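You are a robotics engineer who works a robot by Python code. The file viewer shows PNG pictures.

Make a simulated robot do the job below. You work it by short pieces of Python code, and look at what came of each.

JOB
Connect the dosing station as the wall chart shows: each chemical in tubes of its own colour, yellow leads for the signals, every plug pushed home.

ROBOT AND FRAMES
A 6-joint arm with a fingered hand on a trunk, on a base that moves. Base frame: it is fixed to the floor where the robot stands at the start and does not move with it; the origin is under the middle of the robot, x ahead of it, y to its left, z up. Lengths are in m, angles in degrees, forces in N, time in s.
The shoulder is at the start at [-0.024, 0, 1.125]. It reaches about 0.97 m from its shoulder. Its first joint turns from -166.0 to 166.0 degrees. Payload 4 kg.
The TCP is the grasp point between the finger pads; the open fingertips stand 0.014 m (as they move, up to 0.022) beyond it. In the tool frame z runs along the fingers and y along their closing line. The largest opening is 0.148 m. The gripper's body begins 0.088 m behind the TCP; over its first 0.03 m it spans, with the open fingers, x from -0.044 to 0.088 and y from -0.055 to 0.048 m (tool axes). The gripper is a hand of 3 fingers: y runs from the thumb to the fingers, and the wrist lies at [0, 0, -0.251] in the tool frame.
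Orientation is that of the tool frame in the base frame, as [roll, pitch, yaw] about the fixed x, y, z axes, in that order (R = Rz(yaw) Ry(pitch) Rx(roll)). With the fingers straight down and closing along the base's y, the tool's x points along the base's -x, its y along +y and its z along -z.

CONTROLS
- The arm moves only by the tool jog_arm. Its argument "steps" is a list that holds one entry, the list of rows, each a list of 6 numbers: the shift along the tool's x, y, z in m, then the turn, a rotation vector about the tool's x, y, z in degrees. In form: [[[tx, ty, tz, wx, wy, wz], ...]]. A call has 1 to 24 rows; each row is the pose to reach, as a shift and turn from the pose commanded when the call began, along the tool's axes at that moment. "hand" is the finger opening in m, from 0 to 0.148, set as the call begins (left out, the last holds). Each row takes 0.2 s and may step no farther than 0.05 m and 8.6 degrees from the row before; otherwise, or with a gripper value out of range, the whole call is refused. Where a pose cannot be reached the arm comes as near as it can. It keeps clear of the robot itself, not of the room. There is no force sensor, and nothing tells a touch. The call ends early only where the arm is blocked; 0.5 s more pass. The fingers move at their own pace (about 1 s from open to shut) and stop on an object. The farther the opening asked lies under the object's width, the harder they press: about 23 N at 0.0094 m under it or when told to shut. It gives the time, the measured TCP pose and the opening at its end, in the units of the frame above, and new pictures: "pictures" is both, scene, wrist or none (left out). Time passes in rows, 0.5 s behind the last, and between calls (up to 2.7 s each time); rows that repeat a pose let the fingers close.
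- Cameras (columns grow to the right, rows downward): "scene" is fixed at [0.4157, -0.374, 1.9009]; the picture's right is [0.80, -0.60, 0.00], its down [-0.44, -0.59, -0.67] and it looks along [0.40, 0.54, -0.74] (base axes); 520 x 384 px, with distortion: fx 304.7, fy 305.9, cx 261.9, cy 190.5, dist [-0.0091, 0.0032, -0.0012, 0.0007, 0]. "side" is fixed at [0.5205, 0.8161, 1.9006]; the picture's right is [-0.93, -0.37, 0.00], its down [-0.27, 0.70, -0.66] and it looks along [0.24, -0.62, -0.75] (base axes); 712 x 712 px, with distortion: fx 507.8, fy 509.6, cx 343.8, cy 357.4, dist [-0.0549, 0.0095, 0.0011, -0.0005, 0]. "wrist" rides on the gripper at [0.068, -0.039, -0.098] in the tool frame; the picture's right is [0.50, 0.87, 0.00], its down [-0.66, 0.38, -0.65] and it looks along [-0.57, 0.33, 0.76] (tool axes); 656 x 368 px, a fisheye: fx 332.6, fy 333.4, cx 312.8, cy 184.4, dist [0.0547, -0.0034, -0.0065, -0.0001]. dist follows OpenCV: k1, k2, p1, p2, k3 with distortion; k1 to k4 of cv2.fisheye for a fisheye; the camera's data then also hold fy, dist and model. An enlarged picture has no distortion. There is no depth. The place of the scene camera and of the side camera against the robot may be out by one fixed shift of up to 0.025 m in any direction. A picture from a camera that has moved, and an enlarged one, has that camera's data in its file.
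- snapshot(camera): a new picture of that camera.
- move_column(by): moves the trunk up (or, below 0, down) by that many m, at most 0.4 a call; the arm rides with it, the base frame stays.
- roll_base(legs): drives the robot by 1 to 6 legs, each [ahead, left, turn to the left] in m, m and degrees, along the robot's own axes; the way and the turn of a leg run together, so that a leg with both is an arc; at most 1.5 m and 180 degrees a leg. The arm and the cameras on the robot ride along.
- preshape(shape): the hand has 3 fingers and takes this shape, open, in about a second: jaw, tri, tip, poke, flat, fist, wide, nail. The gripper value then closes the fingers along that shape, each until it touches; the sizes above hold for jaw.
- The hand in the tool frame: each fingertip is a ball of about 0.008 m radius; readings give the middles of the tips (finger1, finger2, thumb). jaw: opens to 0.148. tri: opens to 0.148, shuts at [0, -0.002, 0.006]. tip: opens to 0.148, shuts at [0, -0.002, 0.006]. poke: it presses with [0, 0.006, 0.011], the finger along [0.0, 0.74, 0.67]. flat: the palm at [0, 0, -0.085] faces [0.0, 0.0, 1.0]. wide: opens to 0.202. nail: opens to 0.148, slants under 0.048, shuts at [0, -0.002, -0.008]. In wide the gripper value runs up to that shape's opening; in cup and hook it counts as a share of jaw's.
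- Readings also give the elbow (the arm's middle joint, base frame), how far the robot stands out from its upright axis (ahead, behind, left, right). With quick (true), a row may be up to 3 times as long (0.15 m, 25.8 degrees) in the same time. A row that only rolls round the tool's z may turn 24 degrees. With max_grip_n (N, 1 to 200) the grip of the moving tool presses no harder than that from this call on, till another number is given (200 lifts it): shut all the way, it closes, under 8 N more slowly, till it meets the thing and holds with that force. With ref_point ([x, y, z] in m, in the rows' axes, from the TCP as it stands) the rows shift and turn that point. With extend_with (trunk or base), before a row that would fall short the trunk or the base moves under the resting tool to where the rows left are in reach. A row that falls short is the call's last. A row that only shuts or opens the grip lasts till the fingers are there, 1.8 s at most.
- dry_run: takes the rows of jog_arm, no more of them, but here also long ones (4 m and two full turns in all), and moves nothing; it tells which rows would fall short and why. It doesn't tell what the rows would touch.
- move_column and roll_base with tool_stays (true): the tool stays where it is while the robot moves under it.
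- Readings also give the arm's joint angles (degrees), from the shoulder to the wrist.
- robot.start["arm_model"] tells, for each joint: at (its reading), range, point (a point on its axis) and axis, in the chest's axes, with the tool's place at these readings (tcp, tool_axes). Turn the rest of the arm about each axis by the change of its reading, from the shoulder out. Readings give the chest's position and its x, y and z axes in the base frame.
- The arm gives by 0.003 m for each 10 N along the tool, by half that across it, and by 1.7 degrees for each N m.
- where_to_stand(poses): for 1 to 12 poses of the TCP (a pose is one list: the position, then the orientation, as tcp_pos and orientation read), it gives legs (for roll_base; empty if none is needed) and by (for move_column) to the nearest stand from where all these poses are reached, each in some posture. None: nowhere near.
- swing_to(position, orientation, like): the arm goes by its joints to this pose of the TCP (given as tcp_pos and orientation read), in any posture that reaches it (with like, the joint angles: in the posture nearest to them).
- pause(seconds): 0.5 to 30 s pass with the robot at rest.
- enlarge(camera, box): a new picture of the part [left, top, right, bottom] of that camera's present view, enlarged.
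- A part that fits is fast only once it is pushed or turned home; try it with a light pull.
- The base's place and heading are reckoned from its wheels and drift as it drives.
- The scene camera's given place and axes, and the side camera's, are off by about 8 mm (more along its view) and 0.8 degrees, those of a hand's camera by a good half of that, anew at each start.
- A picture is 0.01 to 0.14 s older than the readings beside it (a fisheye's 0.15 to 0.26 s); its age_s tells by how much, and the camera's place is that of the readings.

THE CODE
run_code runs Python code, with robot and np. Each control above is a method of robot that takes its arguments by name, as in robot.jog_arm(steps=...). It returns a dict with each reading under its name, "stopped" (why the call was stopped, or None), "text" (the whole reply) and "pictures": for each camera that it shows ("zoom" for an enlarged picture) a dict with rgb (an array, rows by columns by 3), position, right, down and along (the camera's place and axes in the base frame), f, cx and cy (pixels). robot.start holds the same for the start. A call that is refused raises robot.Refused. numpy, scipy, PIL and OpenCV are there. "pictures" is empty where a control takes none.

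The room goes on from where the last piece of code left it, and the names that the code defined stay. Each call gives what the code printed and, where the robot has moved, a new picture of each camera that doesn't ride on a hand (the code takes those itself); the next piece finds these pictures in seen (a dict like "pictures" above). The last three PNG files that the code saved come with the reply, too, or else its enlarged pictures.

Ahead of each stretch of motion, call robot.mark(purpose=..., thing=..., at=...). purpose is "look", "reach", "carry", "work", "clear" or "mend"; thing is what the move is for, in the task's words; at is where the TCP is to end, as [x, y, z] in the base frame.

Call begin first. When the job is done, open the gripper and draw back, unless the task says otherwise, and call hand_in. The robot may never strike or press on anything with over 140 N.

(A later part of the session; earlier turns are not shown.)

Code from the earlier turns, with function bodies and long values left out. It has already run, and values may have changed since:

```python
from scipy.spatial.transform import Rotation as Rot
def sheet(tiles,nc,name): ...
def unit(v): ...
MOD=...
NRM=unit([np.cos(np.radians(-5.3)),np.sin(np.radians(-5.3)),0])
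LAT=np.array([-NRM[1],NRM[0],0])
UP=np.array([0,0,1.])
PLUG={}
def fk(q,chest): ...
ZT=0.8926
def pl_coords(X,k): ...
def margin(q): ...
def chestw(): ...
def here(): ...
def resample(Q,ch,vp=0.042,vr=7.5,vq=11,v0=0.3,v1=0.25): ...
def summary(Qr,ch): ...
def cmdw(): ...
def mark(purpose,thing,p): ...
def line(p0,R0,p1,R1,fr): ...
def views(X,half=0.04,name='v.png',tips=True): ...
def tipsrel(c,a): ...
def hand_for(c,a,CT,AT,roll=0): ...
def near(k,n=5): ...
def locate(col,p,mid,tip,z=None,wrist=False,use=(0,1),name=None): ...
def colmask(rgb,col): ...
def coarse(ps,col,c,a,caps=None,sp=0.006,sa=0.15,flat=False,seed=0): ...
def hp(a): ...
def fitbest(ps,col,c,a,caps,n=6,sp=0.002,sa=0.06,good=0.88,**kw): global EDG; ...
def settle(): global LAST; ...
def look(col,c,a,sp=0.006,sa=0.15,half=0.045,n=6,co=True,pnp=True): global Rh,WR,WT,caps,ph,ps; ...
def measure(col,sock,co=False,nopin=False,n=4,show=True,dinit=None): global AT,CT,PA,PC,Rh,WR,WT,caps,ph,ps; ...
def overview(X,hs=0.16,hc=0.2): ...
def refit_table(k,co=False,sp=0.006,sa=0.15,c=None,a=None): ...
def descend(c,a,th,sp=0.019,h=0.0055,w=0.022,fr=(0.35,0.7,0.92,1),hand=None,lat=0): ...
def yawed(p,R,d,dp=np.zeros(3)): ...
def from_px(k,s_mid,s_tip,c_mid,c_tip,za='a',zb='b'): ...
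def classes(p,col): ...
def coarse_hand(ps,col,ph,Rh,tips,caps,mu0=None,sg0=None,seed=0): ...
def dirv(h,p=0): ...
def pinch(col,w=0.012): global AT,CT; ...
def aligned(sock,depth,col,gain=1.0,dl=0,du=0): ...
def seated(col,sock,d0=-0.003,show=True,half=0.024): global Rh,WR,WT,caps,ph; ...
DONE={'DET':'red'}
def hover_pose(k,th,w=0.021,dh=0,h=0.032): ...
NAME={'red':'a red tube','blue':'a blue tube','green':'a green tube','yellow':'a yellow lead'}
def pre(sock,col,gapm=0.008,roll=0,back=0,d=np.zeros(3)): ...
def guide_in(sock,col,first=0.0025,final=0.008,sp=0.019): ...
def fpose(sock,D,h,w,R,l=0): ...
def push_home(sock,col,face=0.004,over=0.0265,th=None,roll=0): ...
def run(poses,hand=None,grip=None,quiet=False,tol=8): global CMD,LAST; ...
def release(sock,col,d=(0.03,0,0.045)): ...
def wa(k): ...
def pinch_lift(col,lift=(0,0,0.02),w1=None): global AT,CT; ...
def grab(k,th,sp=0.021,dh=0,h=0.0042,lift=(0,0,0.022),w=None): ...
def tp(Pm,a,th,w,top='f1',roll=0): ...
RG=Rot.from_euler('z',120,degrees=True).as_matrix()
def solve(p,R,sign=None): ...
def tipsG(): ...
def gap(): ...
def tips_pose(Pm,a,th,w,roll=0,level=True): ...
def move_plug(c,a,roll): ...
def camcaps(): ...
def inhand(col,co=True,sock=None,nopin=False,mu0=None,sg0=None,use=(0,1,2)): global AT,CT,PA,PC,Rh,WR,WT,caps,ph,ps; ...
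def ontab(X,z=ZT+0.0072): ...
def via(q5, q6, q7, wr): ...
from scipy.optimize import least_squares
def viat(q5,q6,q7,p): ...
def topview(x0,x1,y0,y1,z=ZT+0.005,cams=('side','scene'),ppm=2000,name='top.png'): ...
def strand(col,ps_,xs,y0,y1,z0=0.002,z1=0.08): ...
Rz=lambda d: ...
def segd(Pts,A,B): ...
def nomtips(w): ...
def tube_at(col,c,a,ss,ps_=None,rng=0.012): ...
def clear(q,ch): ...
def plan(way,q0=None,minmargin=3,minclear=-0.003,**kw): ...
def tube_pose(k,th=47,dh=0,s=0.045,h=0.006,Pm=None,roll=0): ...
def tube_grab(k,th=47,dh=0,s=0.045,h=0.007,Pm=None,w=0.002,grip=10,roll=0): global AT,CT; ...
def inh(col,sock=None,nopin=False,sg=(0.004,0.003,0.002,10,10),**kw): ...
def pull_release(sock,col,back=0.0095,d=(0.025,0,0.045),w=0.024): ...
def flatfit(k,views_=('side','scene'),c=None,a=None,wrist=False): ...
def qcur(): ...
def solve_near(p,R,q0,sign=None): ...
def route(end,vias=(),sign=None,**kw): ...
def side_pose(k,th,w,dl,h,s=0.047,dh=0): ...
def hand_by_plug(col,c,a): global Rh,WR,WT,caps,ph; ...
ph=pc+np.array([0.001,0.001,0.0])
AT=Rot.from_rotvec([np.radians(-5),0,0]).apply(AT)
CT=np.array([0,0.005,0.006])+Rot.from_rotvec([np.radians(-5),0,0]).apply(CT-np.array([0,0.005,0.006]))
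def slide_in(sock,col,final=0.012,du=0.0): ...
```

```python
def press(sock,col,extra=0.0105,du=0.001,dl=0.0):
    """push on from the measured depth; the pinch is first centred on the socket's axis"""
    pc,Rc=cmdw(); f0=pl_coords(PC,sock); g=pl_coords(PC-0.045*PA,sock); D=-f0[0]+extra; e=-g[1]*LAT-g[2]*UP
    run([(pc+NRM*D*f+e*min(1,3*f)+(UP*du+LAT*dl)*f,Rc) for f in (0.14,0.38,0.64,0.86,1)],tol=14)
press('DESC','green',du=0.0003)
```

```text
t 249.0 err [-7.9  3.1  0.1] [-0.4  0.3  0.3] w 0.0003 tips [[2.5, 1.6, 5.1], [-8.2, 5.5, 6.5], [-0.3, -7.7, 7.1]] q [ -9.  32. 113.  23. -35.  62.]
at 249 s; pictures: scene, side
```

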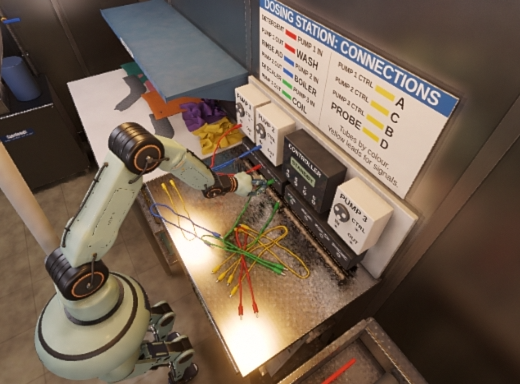

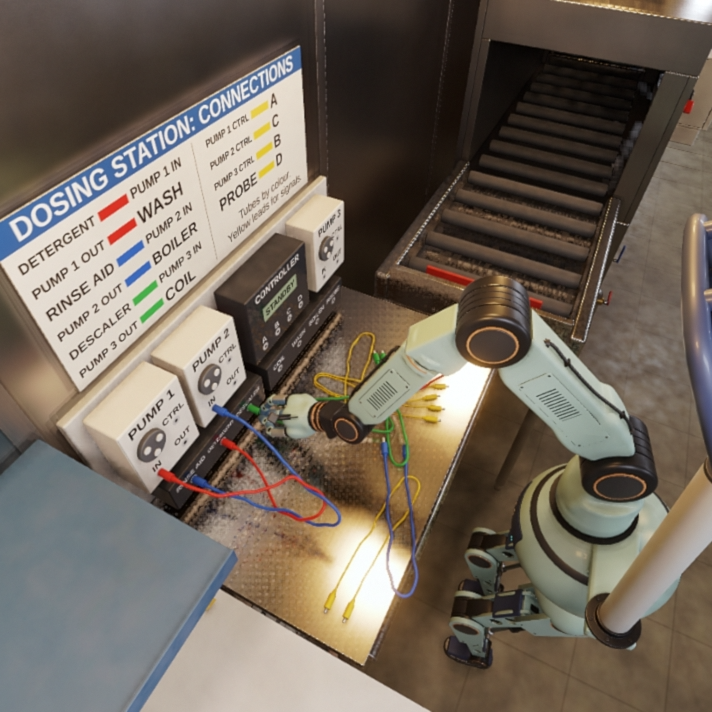

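```python
inh('green',sock='DESC',nopin=True,sg=(0.005,0.003,0.002,5,5))
```

```text
t 249.0 w 0.0003 gap 15.4 tilt 59.9 side -6.4 | (along,left,up) R,L,top [[-47.3, -6.9, 0.7], [-44.9, 8.3, 0.6], [-43.9, 1.5, 7.7]] [(98, 0.72), (89, 0.55), (112, 0.77)] socks 9 [0.9729 0.2683 0.9578] heading -6.1 pitch 0.8
  tip (depth,left,up) [16.35 -0.05  0.52] face [0.44 0.17 0.29] yaw -0.8 pitch 0.8 hand-cmd [-7.4  1.2  0.6]
at 249 s; pictures: fit.png
```

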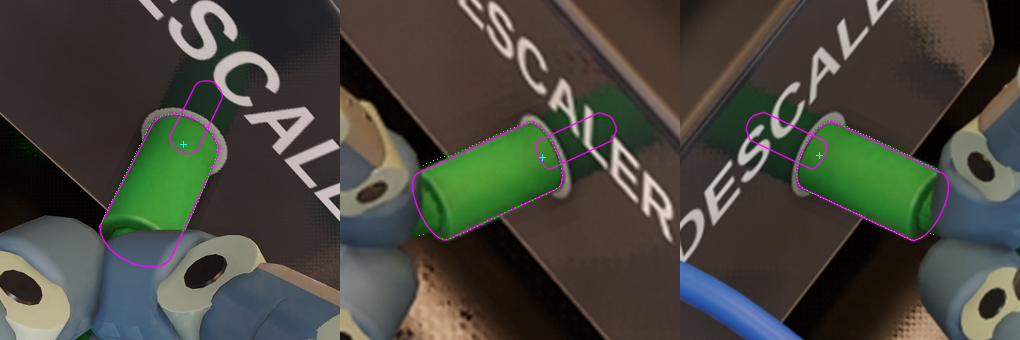

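```python
pull_release('DESC','green',back=0.0105,d=(0.02,-0.02,0.042),w=0.021)
```

```text
t 249.8 err [ 0.4  1.1 -0.9] [-0.3  0.   0.4] w 0.0003 tips [[2.5, 1.6, 5.1], [-8.2, 5.5, 6.5], [-0.3, -7.7, 7.1]] q [ -9.  32. 114.  22. -36.  62.]
t 251.9 err [-1.6  1.9  1.8] [-0.1 -0.2  0.4] w 0.0223 tips [[16.2, 8.6, 5.7], [-16.3, 10.3, 5.7], [0.1, -18.6, 6.1]] q [ -8.  24. 119.  21. -33.  62.]
at 252 s; pictures: scene, side
```

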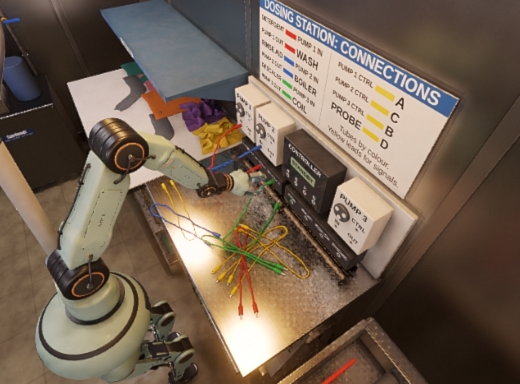

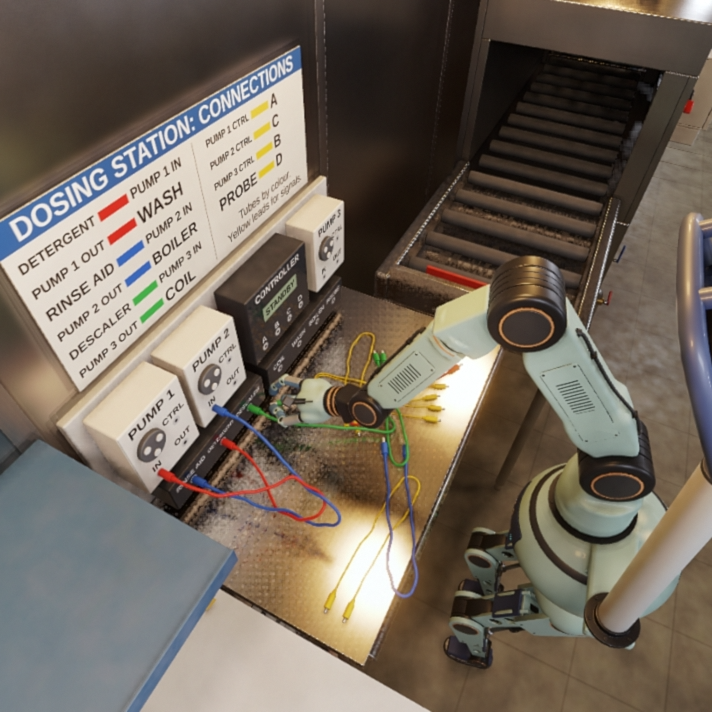

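```python
seated('green','DESC',0); DONE['DESC']='G1b'; topview(0.46,0.98,-0.22,0.30,ppm=1380)
```

```text
DESC face [0.33 0.15 0.42] yaw 0.4 pitch 1.1 [(126, 0.57), (103, 0.55), (129, 0.69)]
at 252 s; pictures: seat.png, top.png
```

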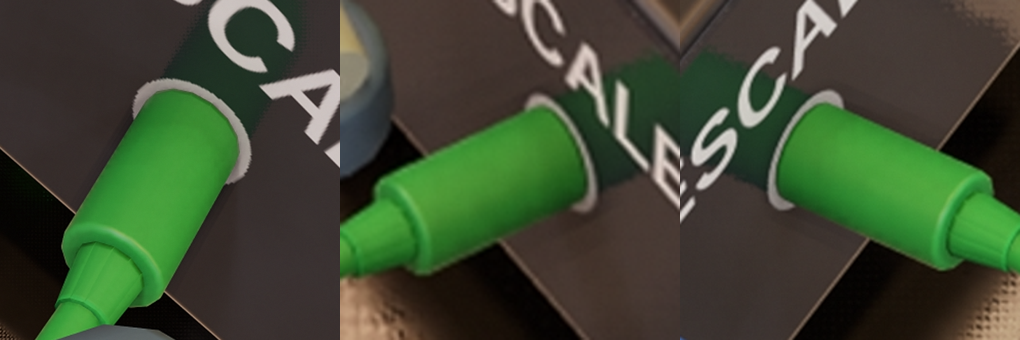

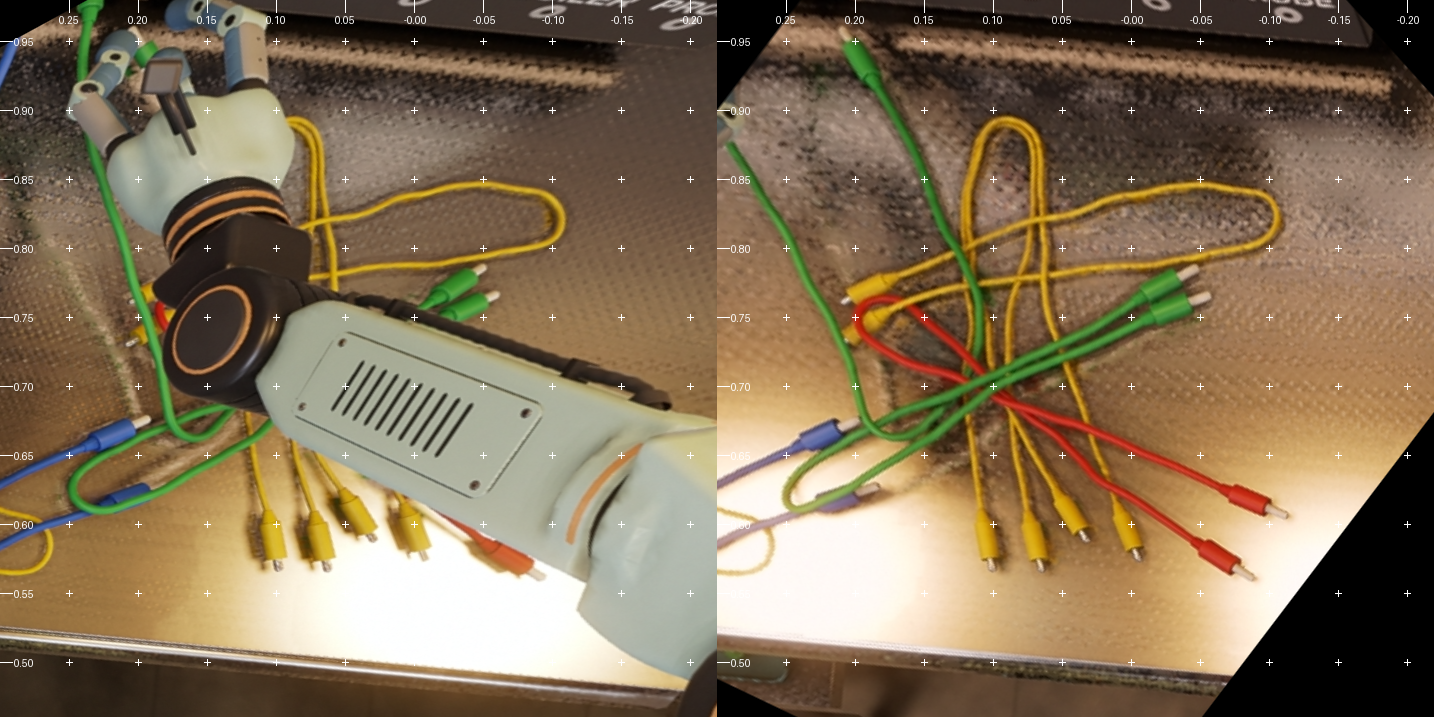

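```python
from scipy.interpolate import PchipInterpolator
def route(end,vias=(),sign=None,u0=0.0,u1=1.0,minclear=-0.003,qmid=None,**kw):
    """TCP follows a smooth curve through vias; the wrist joints blend between shares u0 and u1 of the way"""
    ch=chestw(); q0=qcur(); qe=solve_near(*end,q0,sign); Pts=np.array([fk(q0,ch)[0]]+[np.array(v,float) for v in vias]+[end[0]])
    d=np.r_[0,np.cumsum(np.linalg.norm(np.diff(Pts,axis=0),axis=1))]; f=PchipInterpolator(d/d[-1],Pts); Q=[q0]; x=q0[:3]
    for u in np.linspace(0,1,41)[1:]:
        g=np.clip((u-u0)/(u1-u0),0,1); g=0.5*g+0.5*g*g*(3-2*g); w=(q0+(qe-q0)*g)[3:]
        if qmid is not None: w=w+np.radians(qmid)*np.sin(np.pi*g)
        p=f(u); x=least_squares(lambda x:fk(np.r_[x,w],ch)[0]-p,x).x; Q.append(np.r_[x,w])
    Qr=resample(np.array(Q),ch,**kw); summary(Qr,ch)
    if min(margin(q) for q in Qr)<min(3,margin(q0)-0.2): raise Exception('joint limit')
    if min(clear(q,ch)[0] for q in Qr)<minclear: raise Exception('clearance')
    P_=[fk(q,ch)[:2] for q in Qr]; o=[]
    for p,R in P_[::max(1,len(P_)//6)]+[P_[-1]]:
        Rg=R@RG; a=Rg@AT; l=-Rg[:,0]; o.append('(%.3f %.3f %.3f h%.0f p%.0f r%.0f)'%(*p,np.degrees(np.arctan2(a[1],a[0])),np.degrees(np.arcsin(a[2])),np.degrees(np.arcsin(l[2]))))
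    print(' '.join(o)); return P_
tl=flatfit('G1a',('scene',),np.array([0.947,0.204,0.9]),dirv(27)); sheet(tl,2,'fit.png')
AT=unit([0,-np.cos(np.radians(47)),np.sin(np.radians(47))])
hov=tube_pose('G1a',47,-12,h=0.038); pc,Rc=cmdw()
for sg in (1,-1): print(np.degrees(solve(*hov,sign=sg)).round())
P_=route(hov,[[0.90,0.205,0.985]])
```

```text
G1a [0.945  0.1998 0.8998] heading 31.4 pitch -1.0 [(124, 0.8)]
[ 12.  33. 107. 111.  26. -75.]
[ 12.  33. 107. -69. -26. 105.]
rows 11 min clear 0.047 panel2 at 10 margin 27 min|q6| 26 end q [ 12.  33. 107. -69. -26. 105.]
(0.898 0.244 1.004 h-14 p12 r12) (0.899 0.232 1.000 h-11 p12 r12) (0.899 0.221 0.995 h-7 p11 r10) (0.900 0.212 0.990 h-3 p10 r9) (0.900 0.205 0.985 h1 p9 r8) (0.901 0.199 0.979 h5 p8 r6) (0.901 0.193 0.972 h9 p6 r5) (0.903 0.187 0.963 h13 p4 r3) (0.904 0.182 0.954 h16 p2 r2) (0.905 0.178 0.945 h18 p1 r1) (0.906 0.176 0.938 h19 p-0 r0) (0.906 0.176 0.938 h19 p-0 r0)
at 252 s; pictures: fit.png
```

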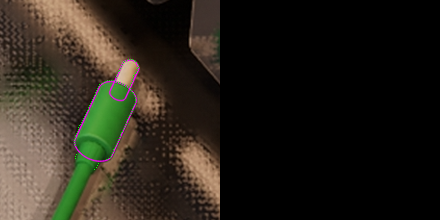

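```python
mark('reach','green tube just behind its second plug',hov[0]); run(P_,hand=0.019)
```

```text
t 254.5 err [0.9 1.8 0.2] [ 0.  -0.2  0.1] w 0.0184 tips [[14.6, 8.4, 5.7], [-15.0, 9.2, 5.2], [-0.2, -18.1, 5.8]] q [ 12.  33. 107. -69. -26. 105.]
at 254 s; pictures: scene, side
```

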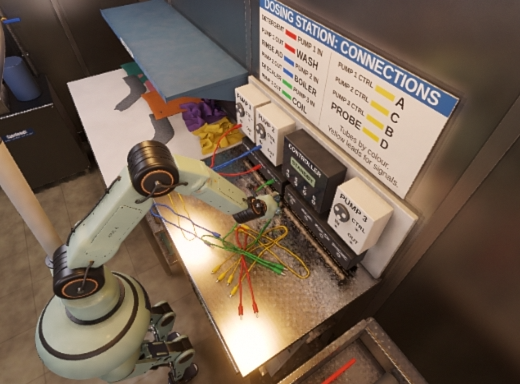

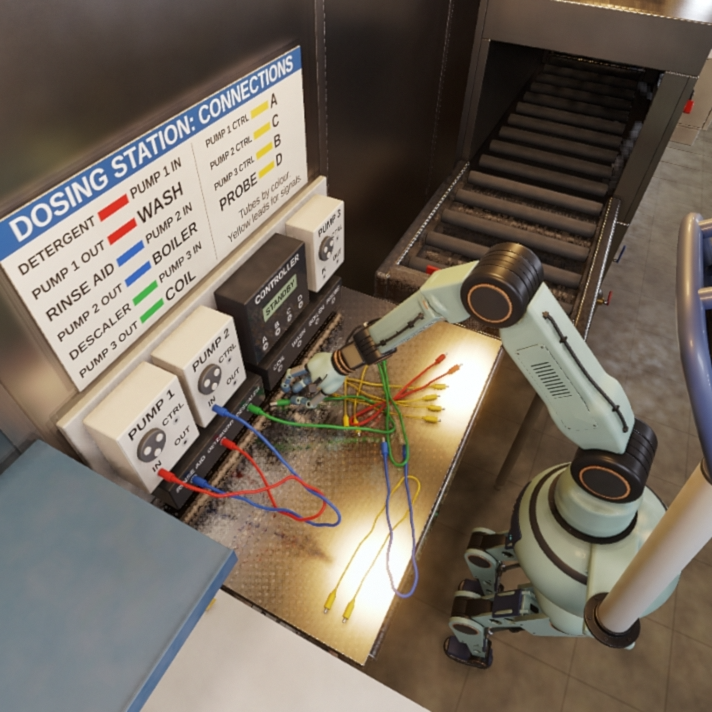

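```python
c,a=look('green',*PLUG['G1a'],co=False); print('true-cmd',((ph-cmdw()[0])*1000).round(1),'h',(c[2]-ZT)*1000); ps=views(c-0.04*a+[0,0,0.012],0.06)
```

```text
plug [0.9447 0.1995 0.9004] heading 31.4 pitch -1.0 [(41, 0.56), (22, 1.0), (190, 0.98)] socks []
f1 over table 54.5 along -28.9 lat -1.9 up 46.1 dist 46.2
f2 over table 36.3 along -49.0 lat -13.5 up 27.7 dist 30.8
th over table 35.3 along -42.7 lat 16.9 up 26.7 dist 31.6
true-cmd [1.  1.8 0.2] h 7.841347726640802
at 254 s; pictures: fit.png, v.png
```

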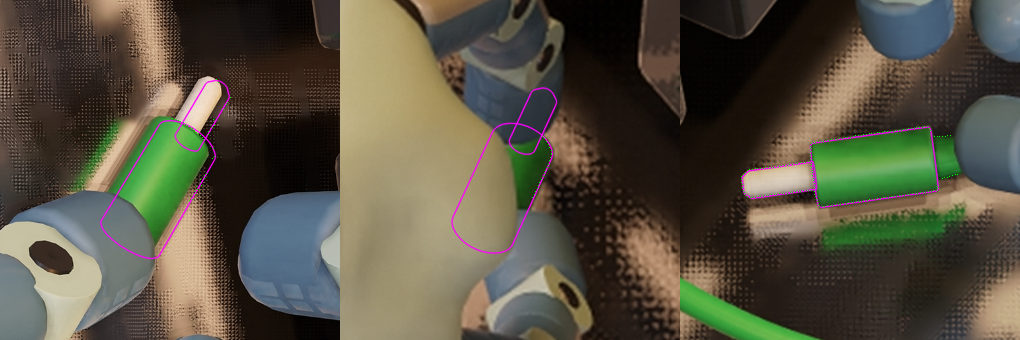

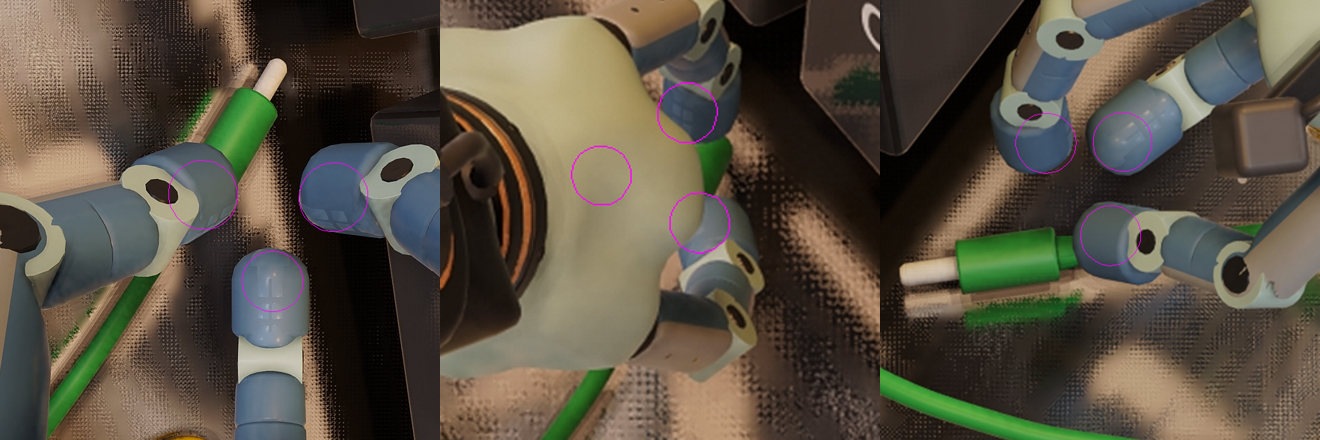

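```python
ph=here()[0]+np.array([0.001,-0.001,0]); tube_grab('G1a',47,-10,s=0.044,w=0.0)
```

```text
t 255.8 err [-0.6  2.3  4.8] [ 0.1 -0.2  0.1] w 0.0186 tips [[14.6, 8.4, 5.7], [-15.0, 9.2, 5.2], [-0.2, -15.9, 5.0]] q [ 13.  36. 106. -67. -28. 100.]
t 256.9 err [0.5 1.  2.7] [ 0.  -0.2  0.2] w 0.0 tips [[9.3, 5.2, 5.4], [-10.2, 7.4, 6.7], [0.1, -7.1, 7.3]] q [ 13.  37. 106. -67. -28. 100.]
at 257 s; pictures: scene, side
```

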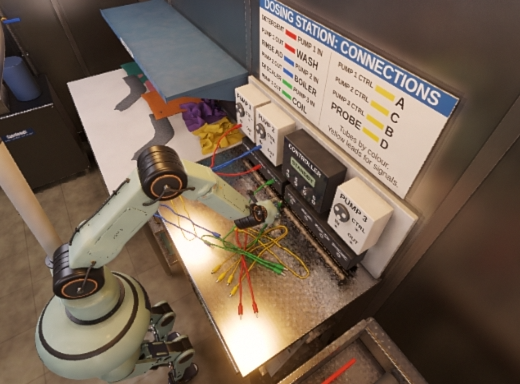

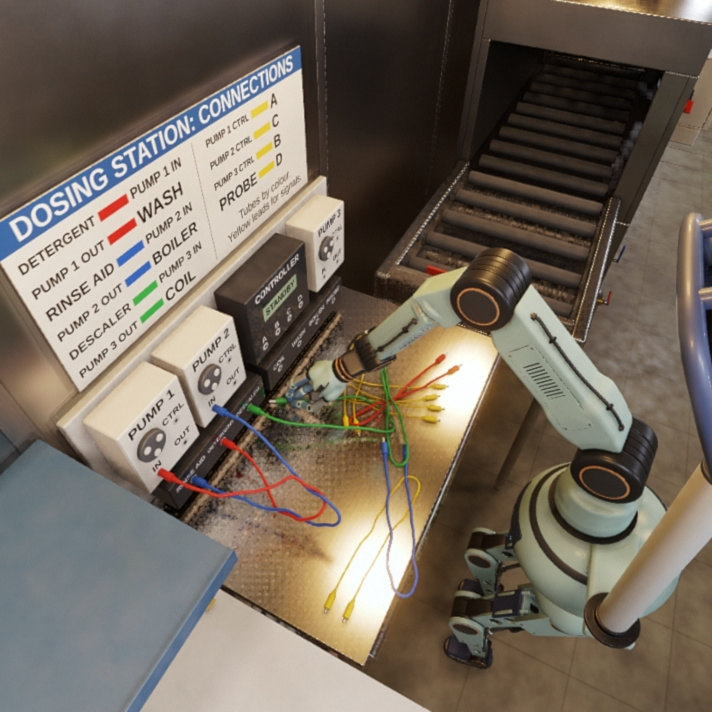

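```python
inh('green')
```

```text
t 256.9 w 0.0 gap 17.8 tilt 47.3 side -2.8 | (along,left,up) R,L,top [[-47.6, -8.9, 1.4], [-45.2, 8.7, 2.2], [-37.3, 2.2, 13.9]] [(100, 0.37), (85, 0.96), (174, 0.96)] socks 1 [0.9506 0.1942 0.9003] heading 24.3 pitch -0.2
at 258 s; pictures: fit.png
```

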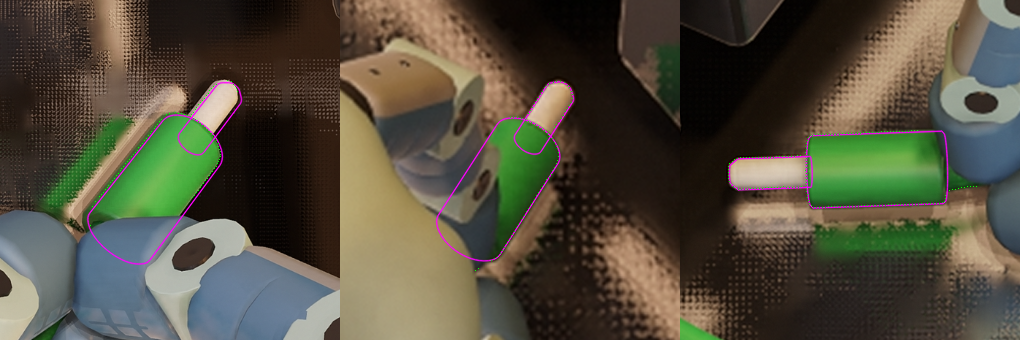

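```python
def droop(th):
    """expected pose of the plug in the hand once it hangs free"""
    global CT,AT
    TG=tipsG(); Pm=(TG[0]+TG[1])/2; d=Rot.from_rotvec([-np.radians(th-np.degrees(np.arctan2(AT[2],-AT[1]))),0,0]); AT=d.apply(AT); CT=Pm+d.apply(CT-Pm)
droop(55); pc,Rc=cmdw(); ph=pc+np.array([0.0005,0.0005,0.0])
end=pre('P3IN','green',gapm=0.012,roll=0)
for r in (-10,0,10): print(r,np.degrees(solve(*pre('P3IN','green',gapm=0.012,roll=r))).round())
P_=route(end,[pc+[-0.018,-0.012,0.025],[0.865,0.09,0.985],[0.855,-0.01,1.05]],sign=-1,u0=0.05,vp=0.028,vr=6)
```

```text
-10 [ 31.  20. 108. -58. -19.  99.]
0 [ 34.  21. 105. -77. -25. 123.]
10 [ 37.  23. 102. -86. -32. 138.]
rows 14 min clear 0.033 table0 at 0 margin 34 min|q6| 25 end q [ 34.  21. 105. -77. -25. 123.]
(0.895 0.171 0.920 h24 p-8 r-0) (0.876 0.139 0.955 h19 p-7 r0) (0.866 0.093 0.983 h14 p-7 r0) (0.859 0.049 1.013 h8 p-5 r1) (0.855 0.003 1.042 h2 p-4 r1) (0.857 -0.042 1.067 h-3 p-2 r0) (0.861 -0.070 1.079 h-5 p-0 r0) (0.862 -0.076 1.082 h-5 p-0 r0)
at 258 s; pictures: none, as the robot has not moved
```

```python
mark('carry','second plug of the green tube, to PUMP 3 IN',end[0]); run(P_)
```

```text
t 260.7 err [-0.4  0.5  2.1] [-0.2 -0.3 -0.4] w 0.0 tips [[5.7, 4.0, 4.0], [-8.7, 7.1, 6.9], [0.1, -7.1, 7.3]] q [ 34.  21. 106. -76. -24. 123.]
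at 261 s; pictures: scene, side
```

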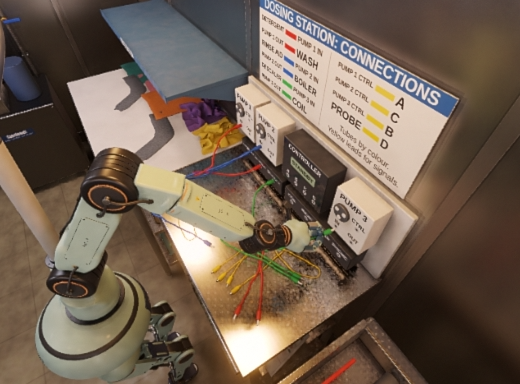

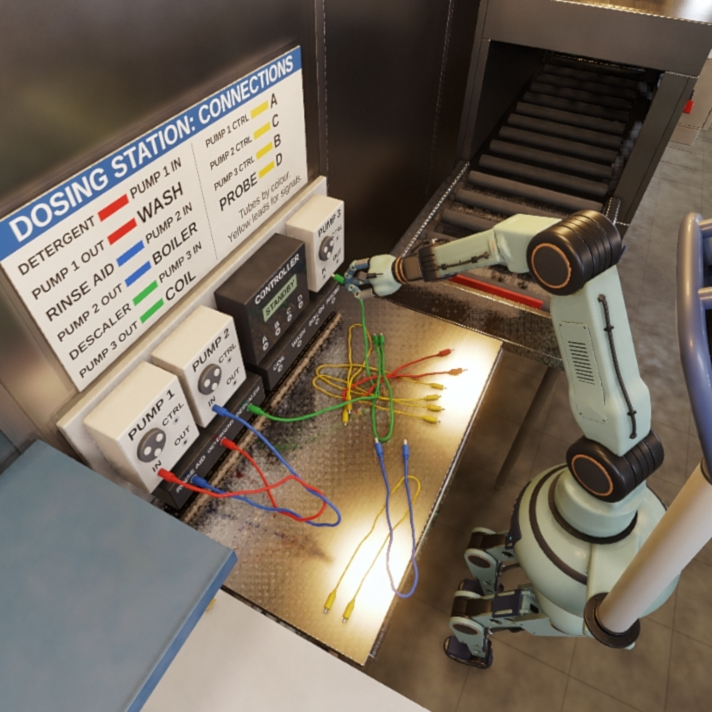

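```python
inh('green',sock='P3IN'); overview(np.array([0.78,0.08,0.95]),0.26,0.26)
```

```text
t 260.7 w 0.0 gap 16.7 tilt 53.3 side 6.4 | (along,left,up) R,L,top [[-44.8, -7.6, -0.0], [-46.1, 9.0, 0.2], [-41.8, 2.7, 10.5]] [(11, 0.45), (157, 0.73), (146, 0.73)] socks 3 [ 0.9107 -0.0895  1.0779] heading -14.7 pitch 1.9
  tip (depth,left,up) [-12.51  -9.52   5.65] face [-28.2   -6.93   5.11] yaw -9.4 pitch 1.9 hand-cmd [1.4 1.4 1.4]
at 261 s; pictures: fit.png, v.png
```

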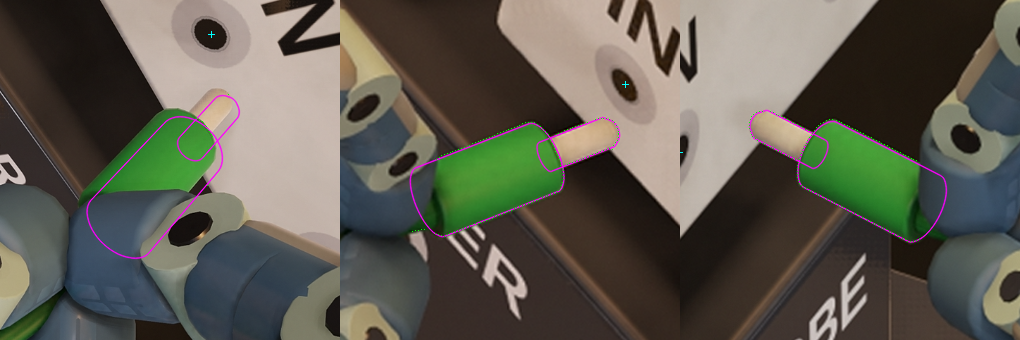

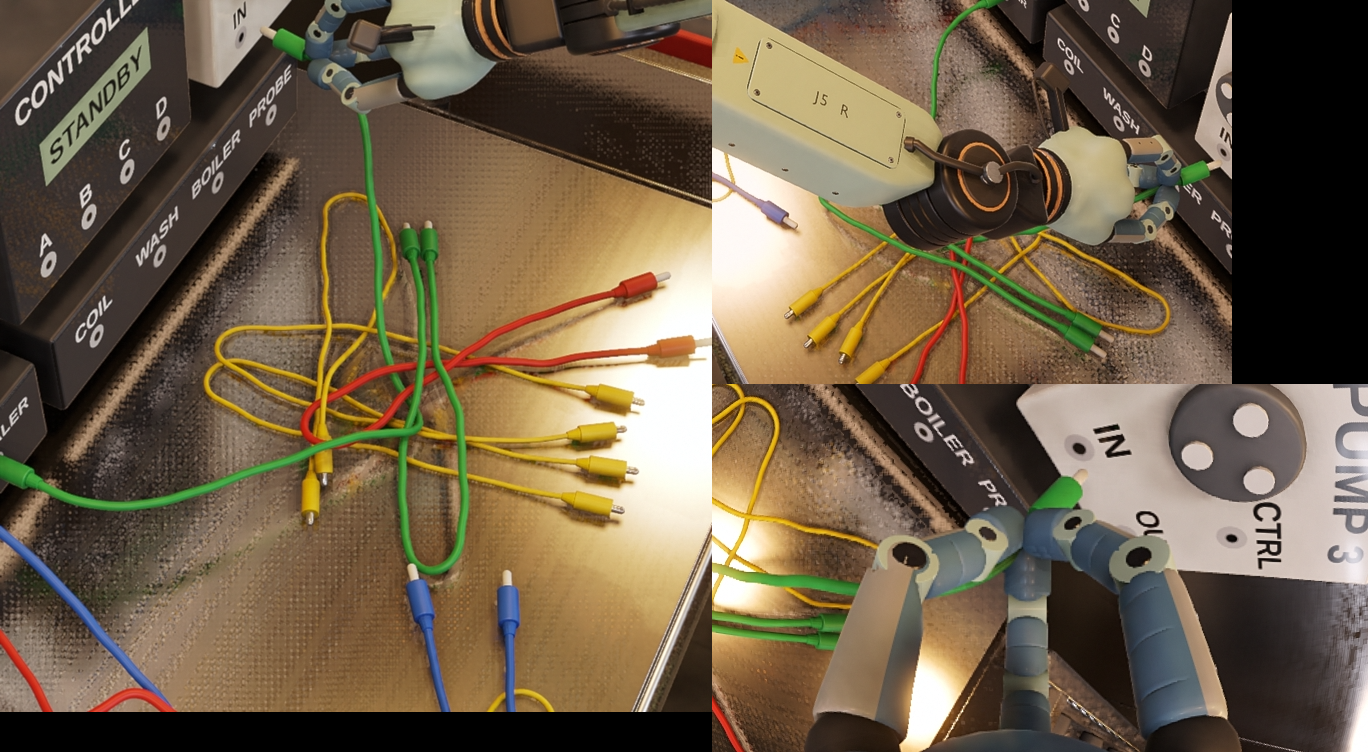

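```python
pc,Rc=cmdw(); e=aligned('P3IN',-0.0055,'green',gain=1.0); print(np.degrees(solve(*e)).round()); run(line(pc,Rc,*e,(0.3,0.65,0.92,1)))
```

```text
[ 37.  24.  99. -93. -33. 132.]
t 261.9 err [0.3 1.3 1.3] [-0.1 -0.3 -0.1] w 0.0 tips [[5.7, 4.0, 4.0], [-8.7, 7.1, 6.9], [0.1, -7.1, 7.3]] q [ 37.  24.  99. -93. -33. 132.]
at 262 s; pictures: scene, side
```

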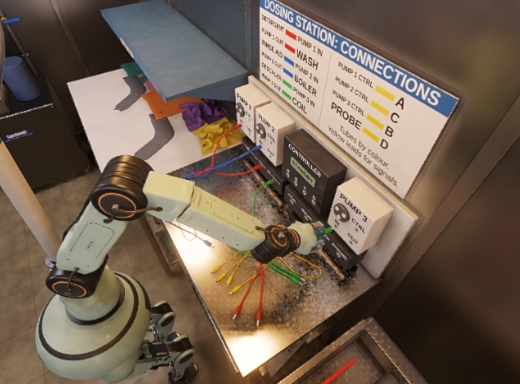

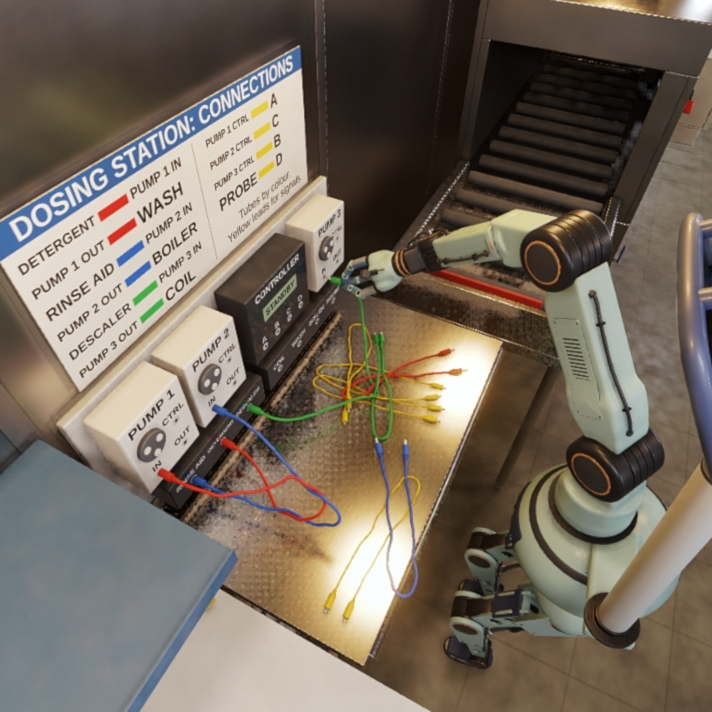

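```python
inh('green',sock='P3IN',sg=(0.002,0.002,0.002,5,5))
```

```text
t 261.9 w 0.0 gap 16.7 tilt 53.2 side 7.6 | (along,left,up) R,L,top [[-44.7, -9.4, 0.7], [-46.2, 7.2, 0.9], [-41.8, 0.9, 11.2]] [(109, 0.87), (133, 0.73), (153, 0.75)] socks 3 [ 0.9185 -0.0833  1.0725] heading -6.4 pitch 0.3
  tip (depth,left,up) [-5.09 -0.35 -0.22] face [-21.01  -0.04  -0.3 ] yaw -1.1 pitch 0.3 hand-cmd [1.8 0.4 1.6]
at 262 s; pictures: fit.png
```

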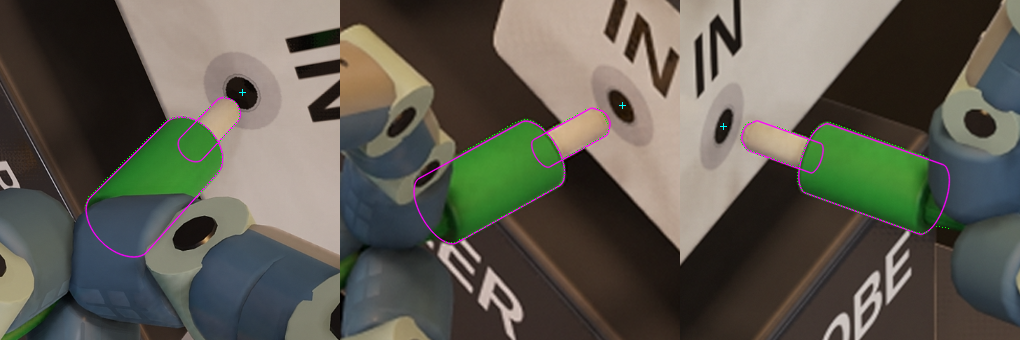

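```python
slide_in('P3IN','green')
```

```text
t 263.4 err [-2.1  2.   2.4] [-0.3 -0.1  0. ] w 0.0 tips [[5.7, 4.0, 4.0], [-8.7, 7.1, 6.9], [-0.1, -8.1, 7.3]] q [ 37.  26.  95. -97. -33. 136.]
at 264 s; pictures: scene, side
```

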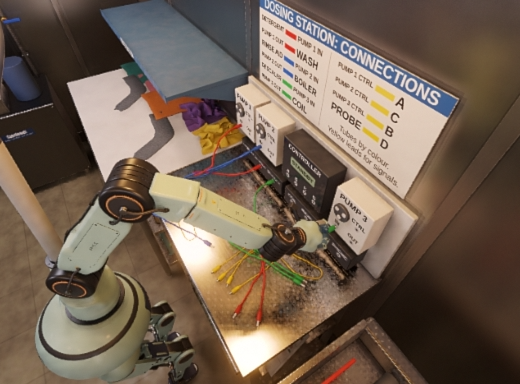

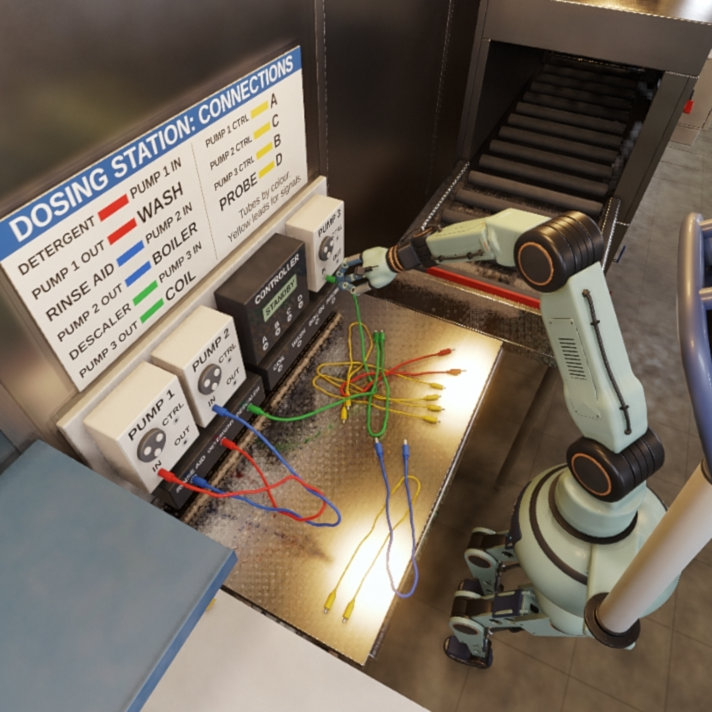

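```python
def ok_in(sock,col,mind=0.005):
    m=MOD['sig' if col=='yellow' else 'tube']; t=pl_coords(PC+PA*m['pl'],sock); f=pl_coords(PC,sock)
    return t[0]>mind and np.linalg.norm(f[1:])<0.0012 and PA@NRM>np.cos(np.radians(5))
inh('green',sock='P3IN',nopin=True,sg=(0.003,0.002,0.002,5,5))
if ok_in('P3IN','green'): press('P3IN','green',du=0.0008)
```

```text
t 263.4 w 0.0 gap 17.5 tilt 52.7 side 6.8 | (along,left,up) R,L,top [[-46.0, -8.7, 1.2], [-47.8, 8.6, 0.8], [-42.9, 1.6, 11.6]] [(56, 0.29), (69, 0.58), (90, 0.73)] socks 2 [ 0.935  -0.0848  1.0727] heading -4.4 pitch 0.2
  tip (depth,left,up) [11.46  0.31  0.03] face [-4.46  0.07 -0.04] yaw 0.9 pitch 0.2 hand-cmd [0.1 0.5 1.8]
t 265.6 err [-4.8  2.2  2.4] [-0.1  0.1  0.1] w 0.0 tips [[4.9, 3.2, 3.8], [-10.0, 4.3, 6.7], [-0.1, -8.1, 7.3]] q [  36.   28.   92. -100.  -33.  140.]
at 266 s; pictures: scene, side, fit.png
```

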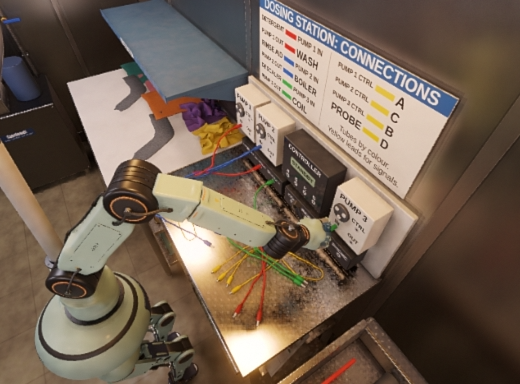

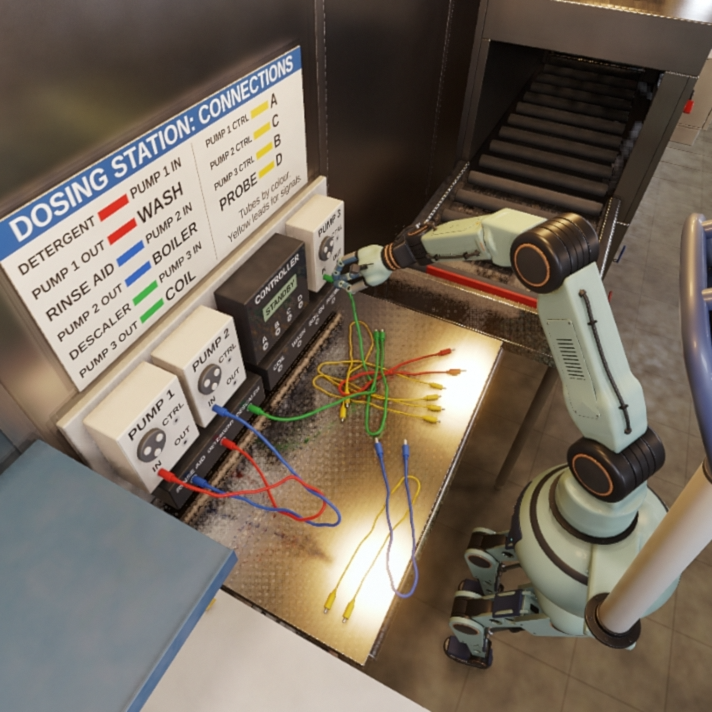

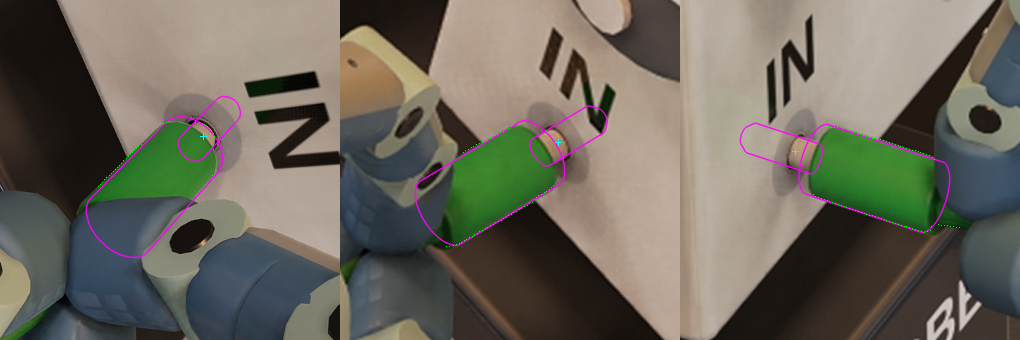

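```python
inh('green',sock='P3IN',nopin=True,sg=(0.005,0.003,0.002,5,5))
```

```text
t 265.6 w 0.0 gap 15.9 tilt 52.4 side 8.5 | (along,left,up) R,L,top [[-41.4, -8.5, 0.8], [-41.8, 7.3, 2.3], [-37.4, 0.6, 12.4]] [(70, 0.54), (81, 0.96), (99, 0.95)] socks 3 [ 0.94   -0.085   1.0729] heading -6.0 pitch 0.3
  tip (depth,left,up) [16.39  0.05  0.2 ] face [0.47 0.26 0.13] yaw -0.7 pitch 0.3 hand-cmd [-3.7 -0.   2.5]
at 266 s; pictures: fit.png
```

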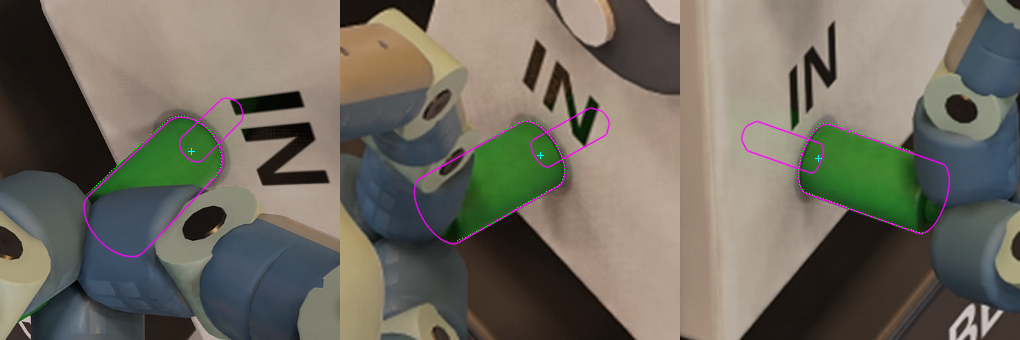

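```python
pull_release('P3IN','green',back=0.0085,d=(0.04,-0.005,0.038),w=0.022)
```

```text
t 266.5 err [1.1 1.2 0.4] [ 0.  -0.2  0.2] w 0.0 tips [[4.9, 3.2, 3.8], [-10.5, 4.8, 6.7], [-0.1, -8.1, 7.3]] q [ 36.  27.  94. -98. -33. 138.]
t 268.7 err [0.4 2.1 1.7] [-0.2 -0.3  0.1] w 0.0236 tips [[16.3, 8.5, 6.0], [-17.6, 9.8, 6.5], [-0.1, -20.6, 6.1]] q [  39.   20.   99. -102.  -36.  140.]
at 269 s; pictures: scene, side
```

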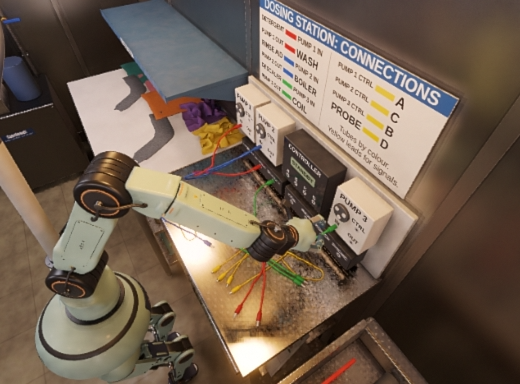

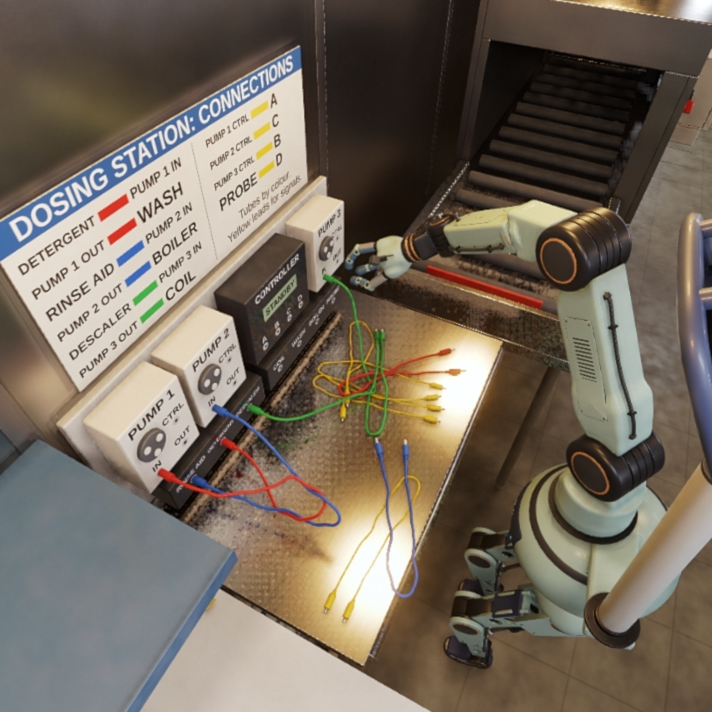

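```python
seated('green','P3IN',0); DONE['P3IN']='G1a'; topview(0.46,0.98,-0.22,0.30,ppm=1380); overview(np.array([0.74,0.0,0.92]),0.17,0.17)
```

```text
P3IN face [ 0.25  0.2  -0.17] yaw -1.0 pitch 1.0 [(131, 0.66), (136, 0.86)]
at 269 s; pictures: seat.png, top.png, v.png
```

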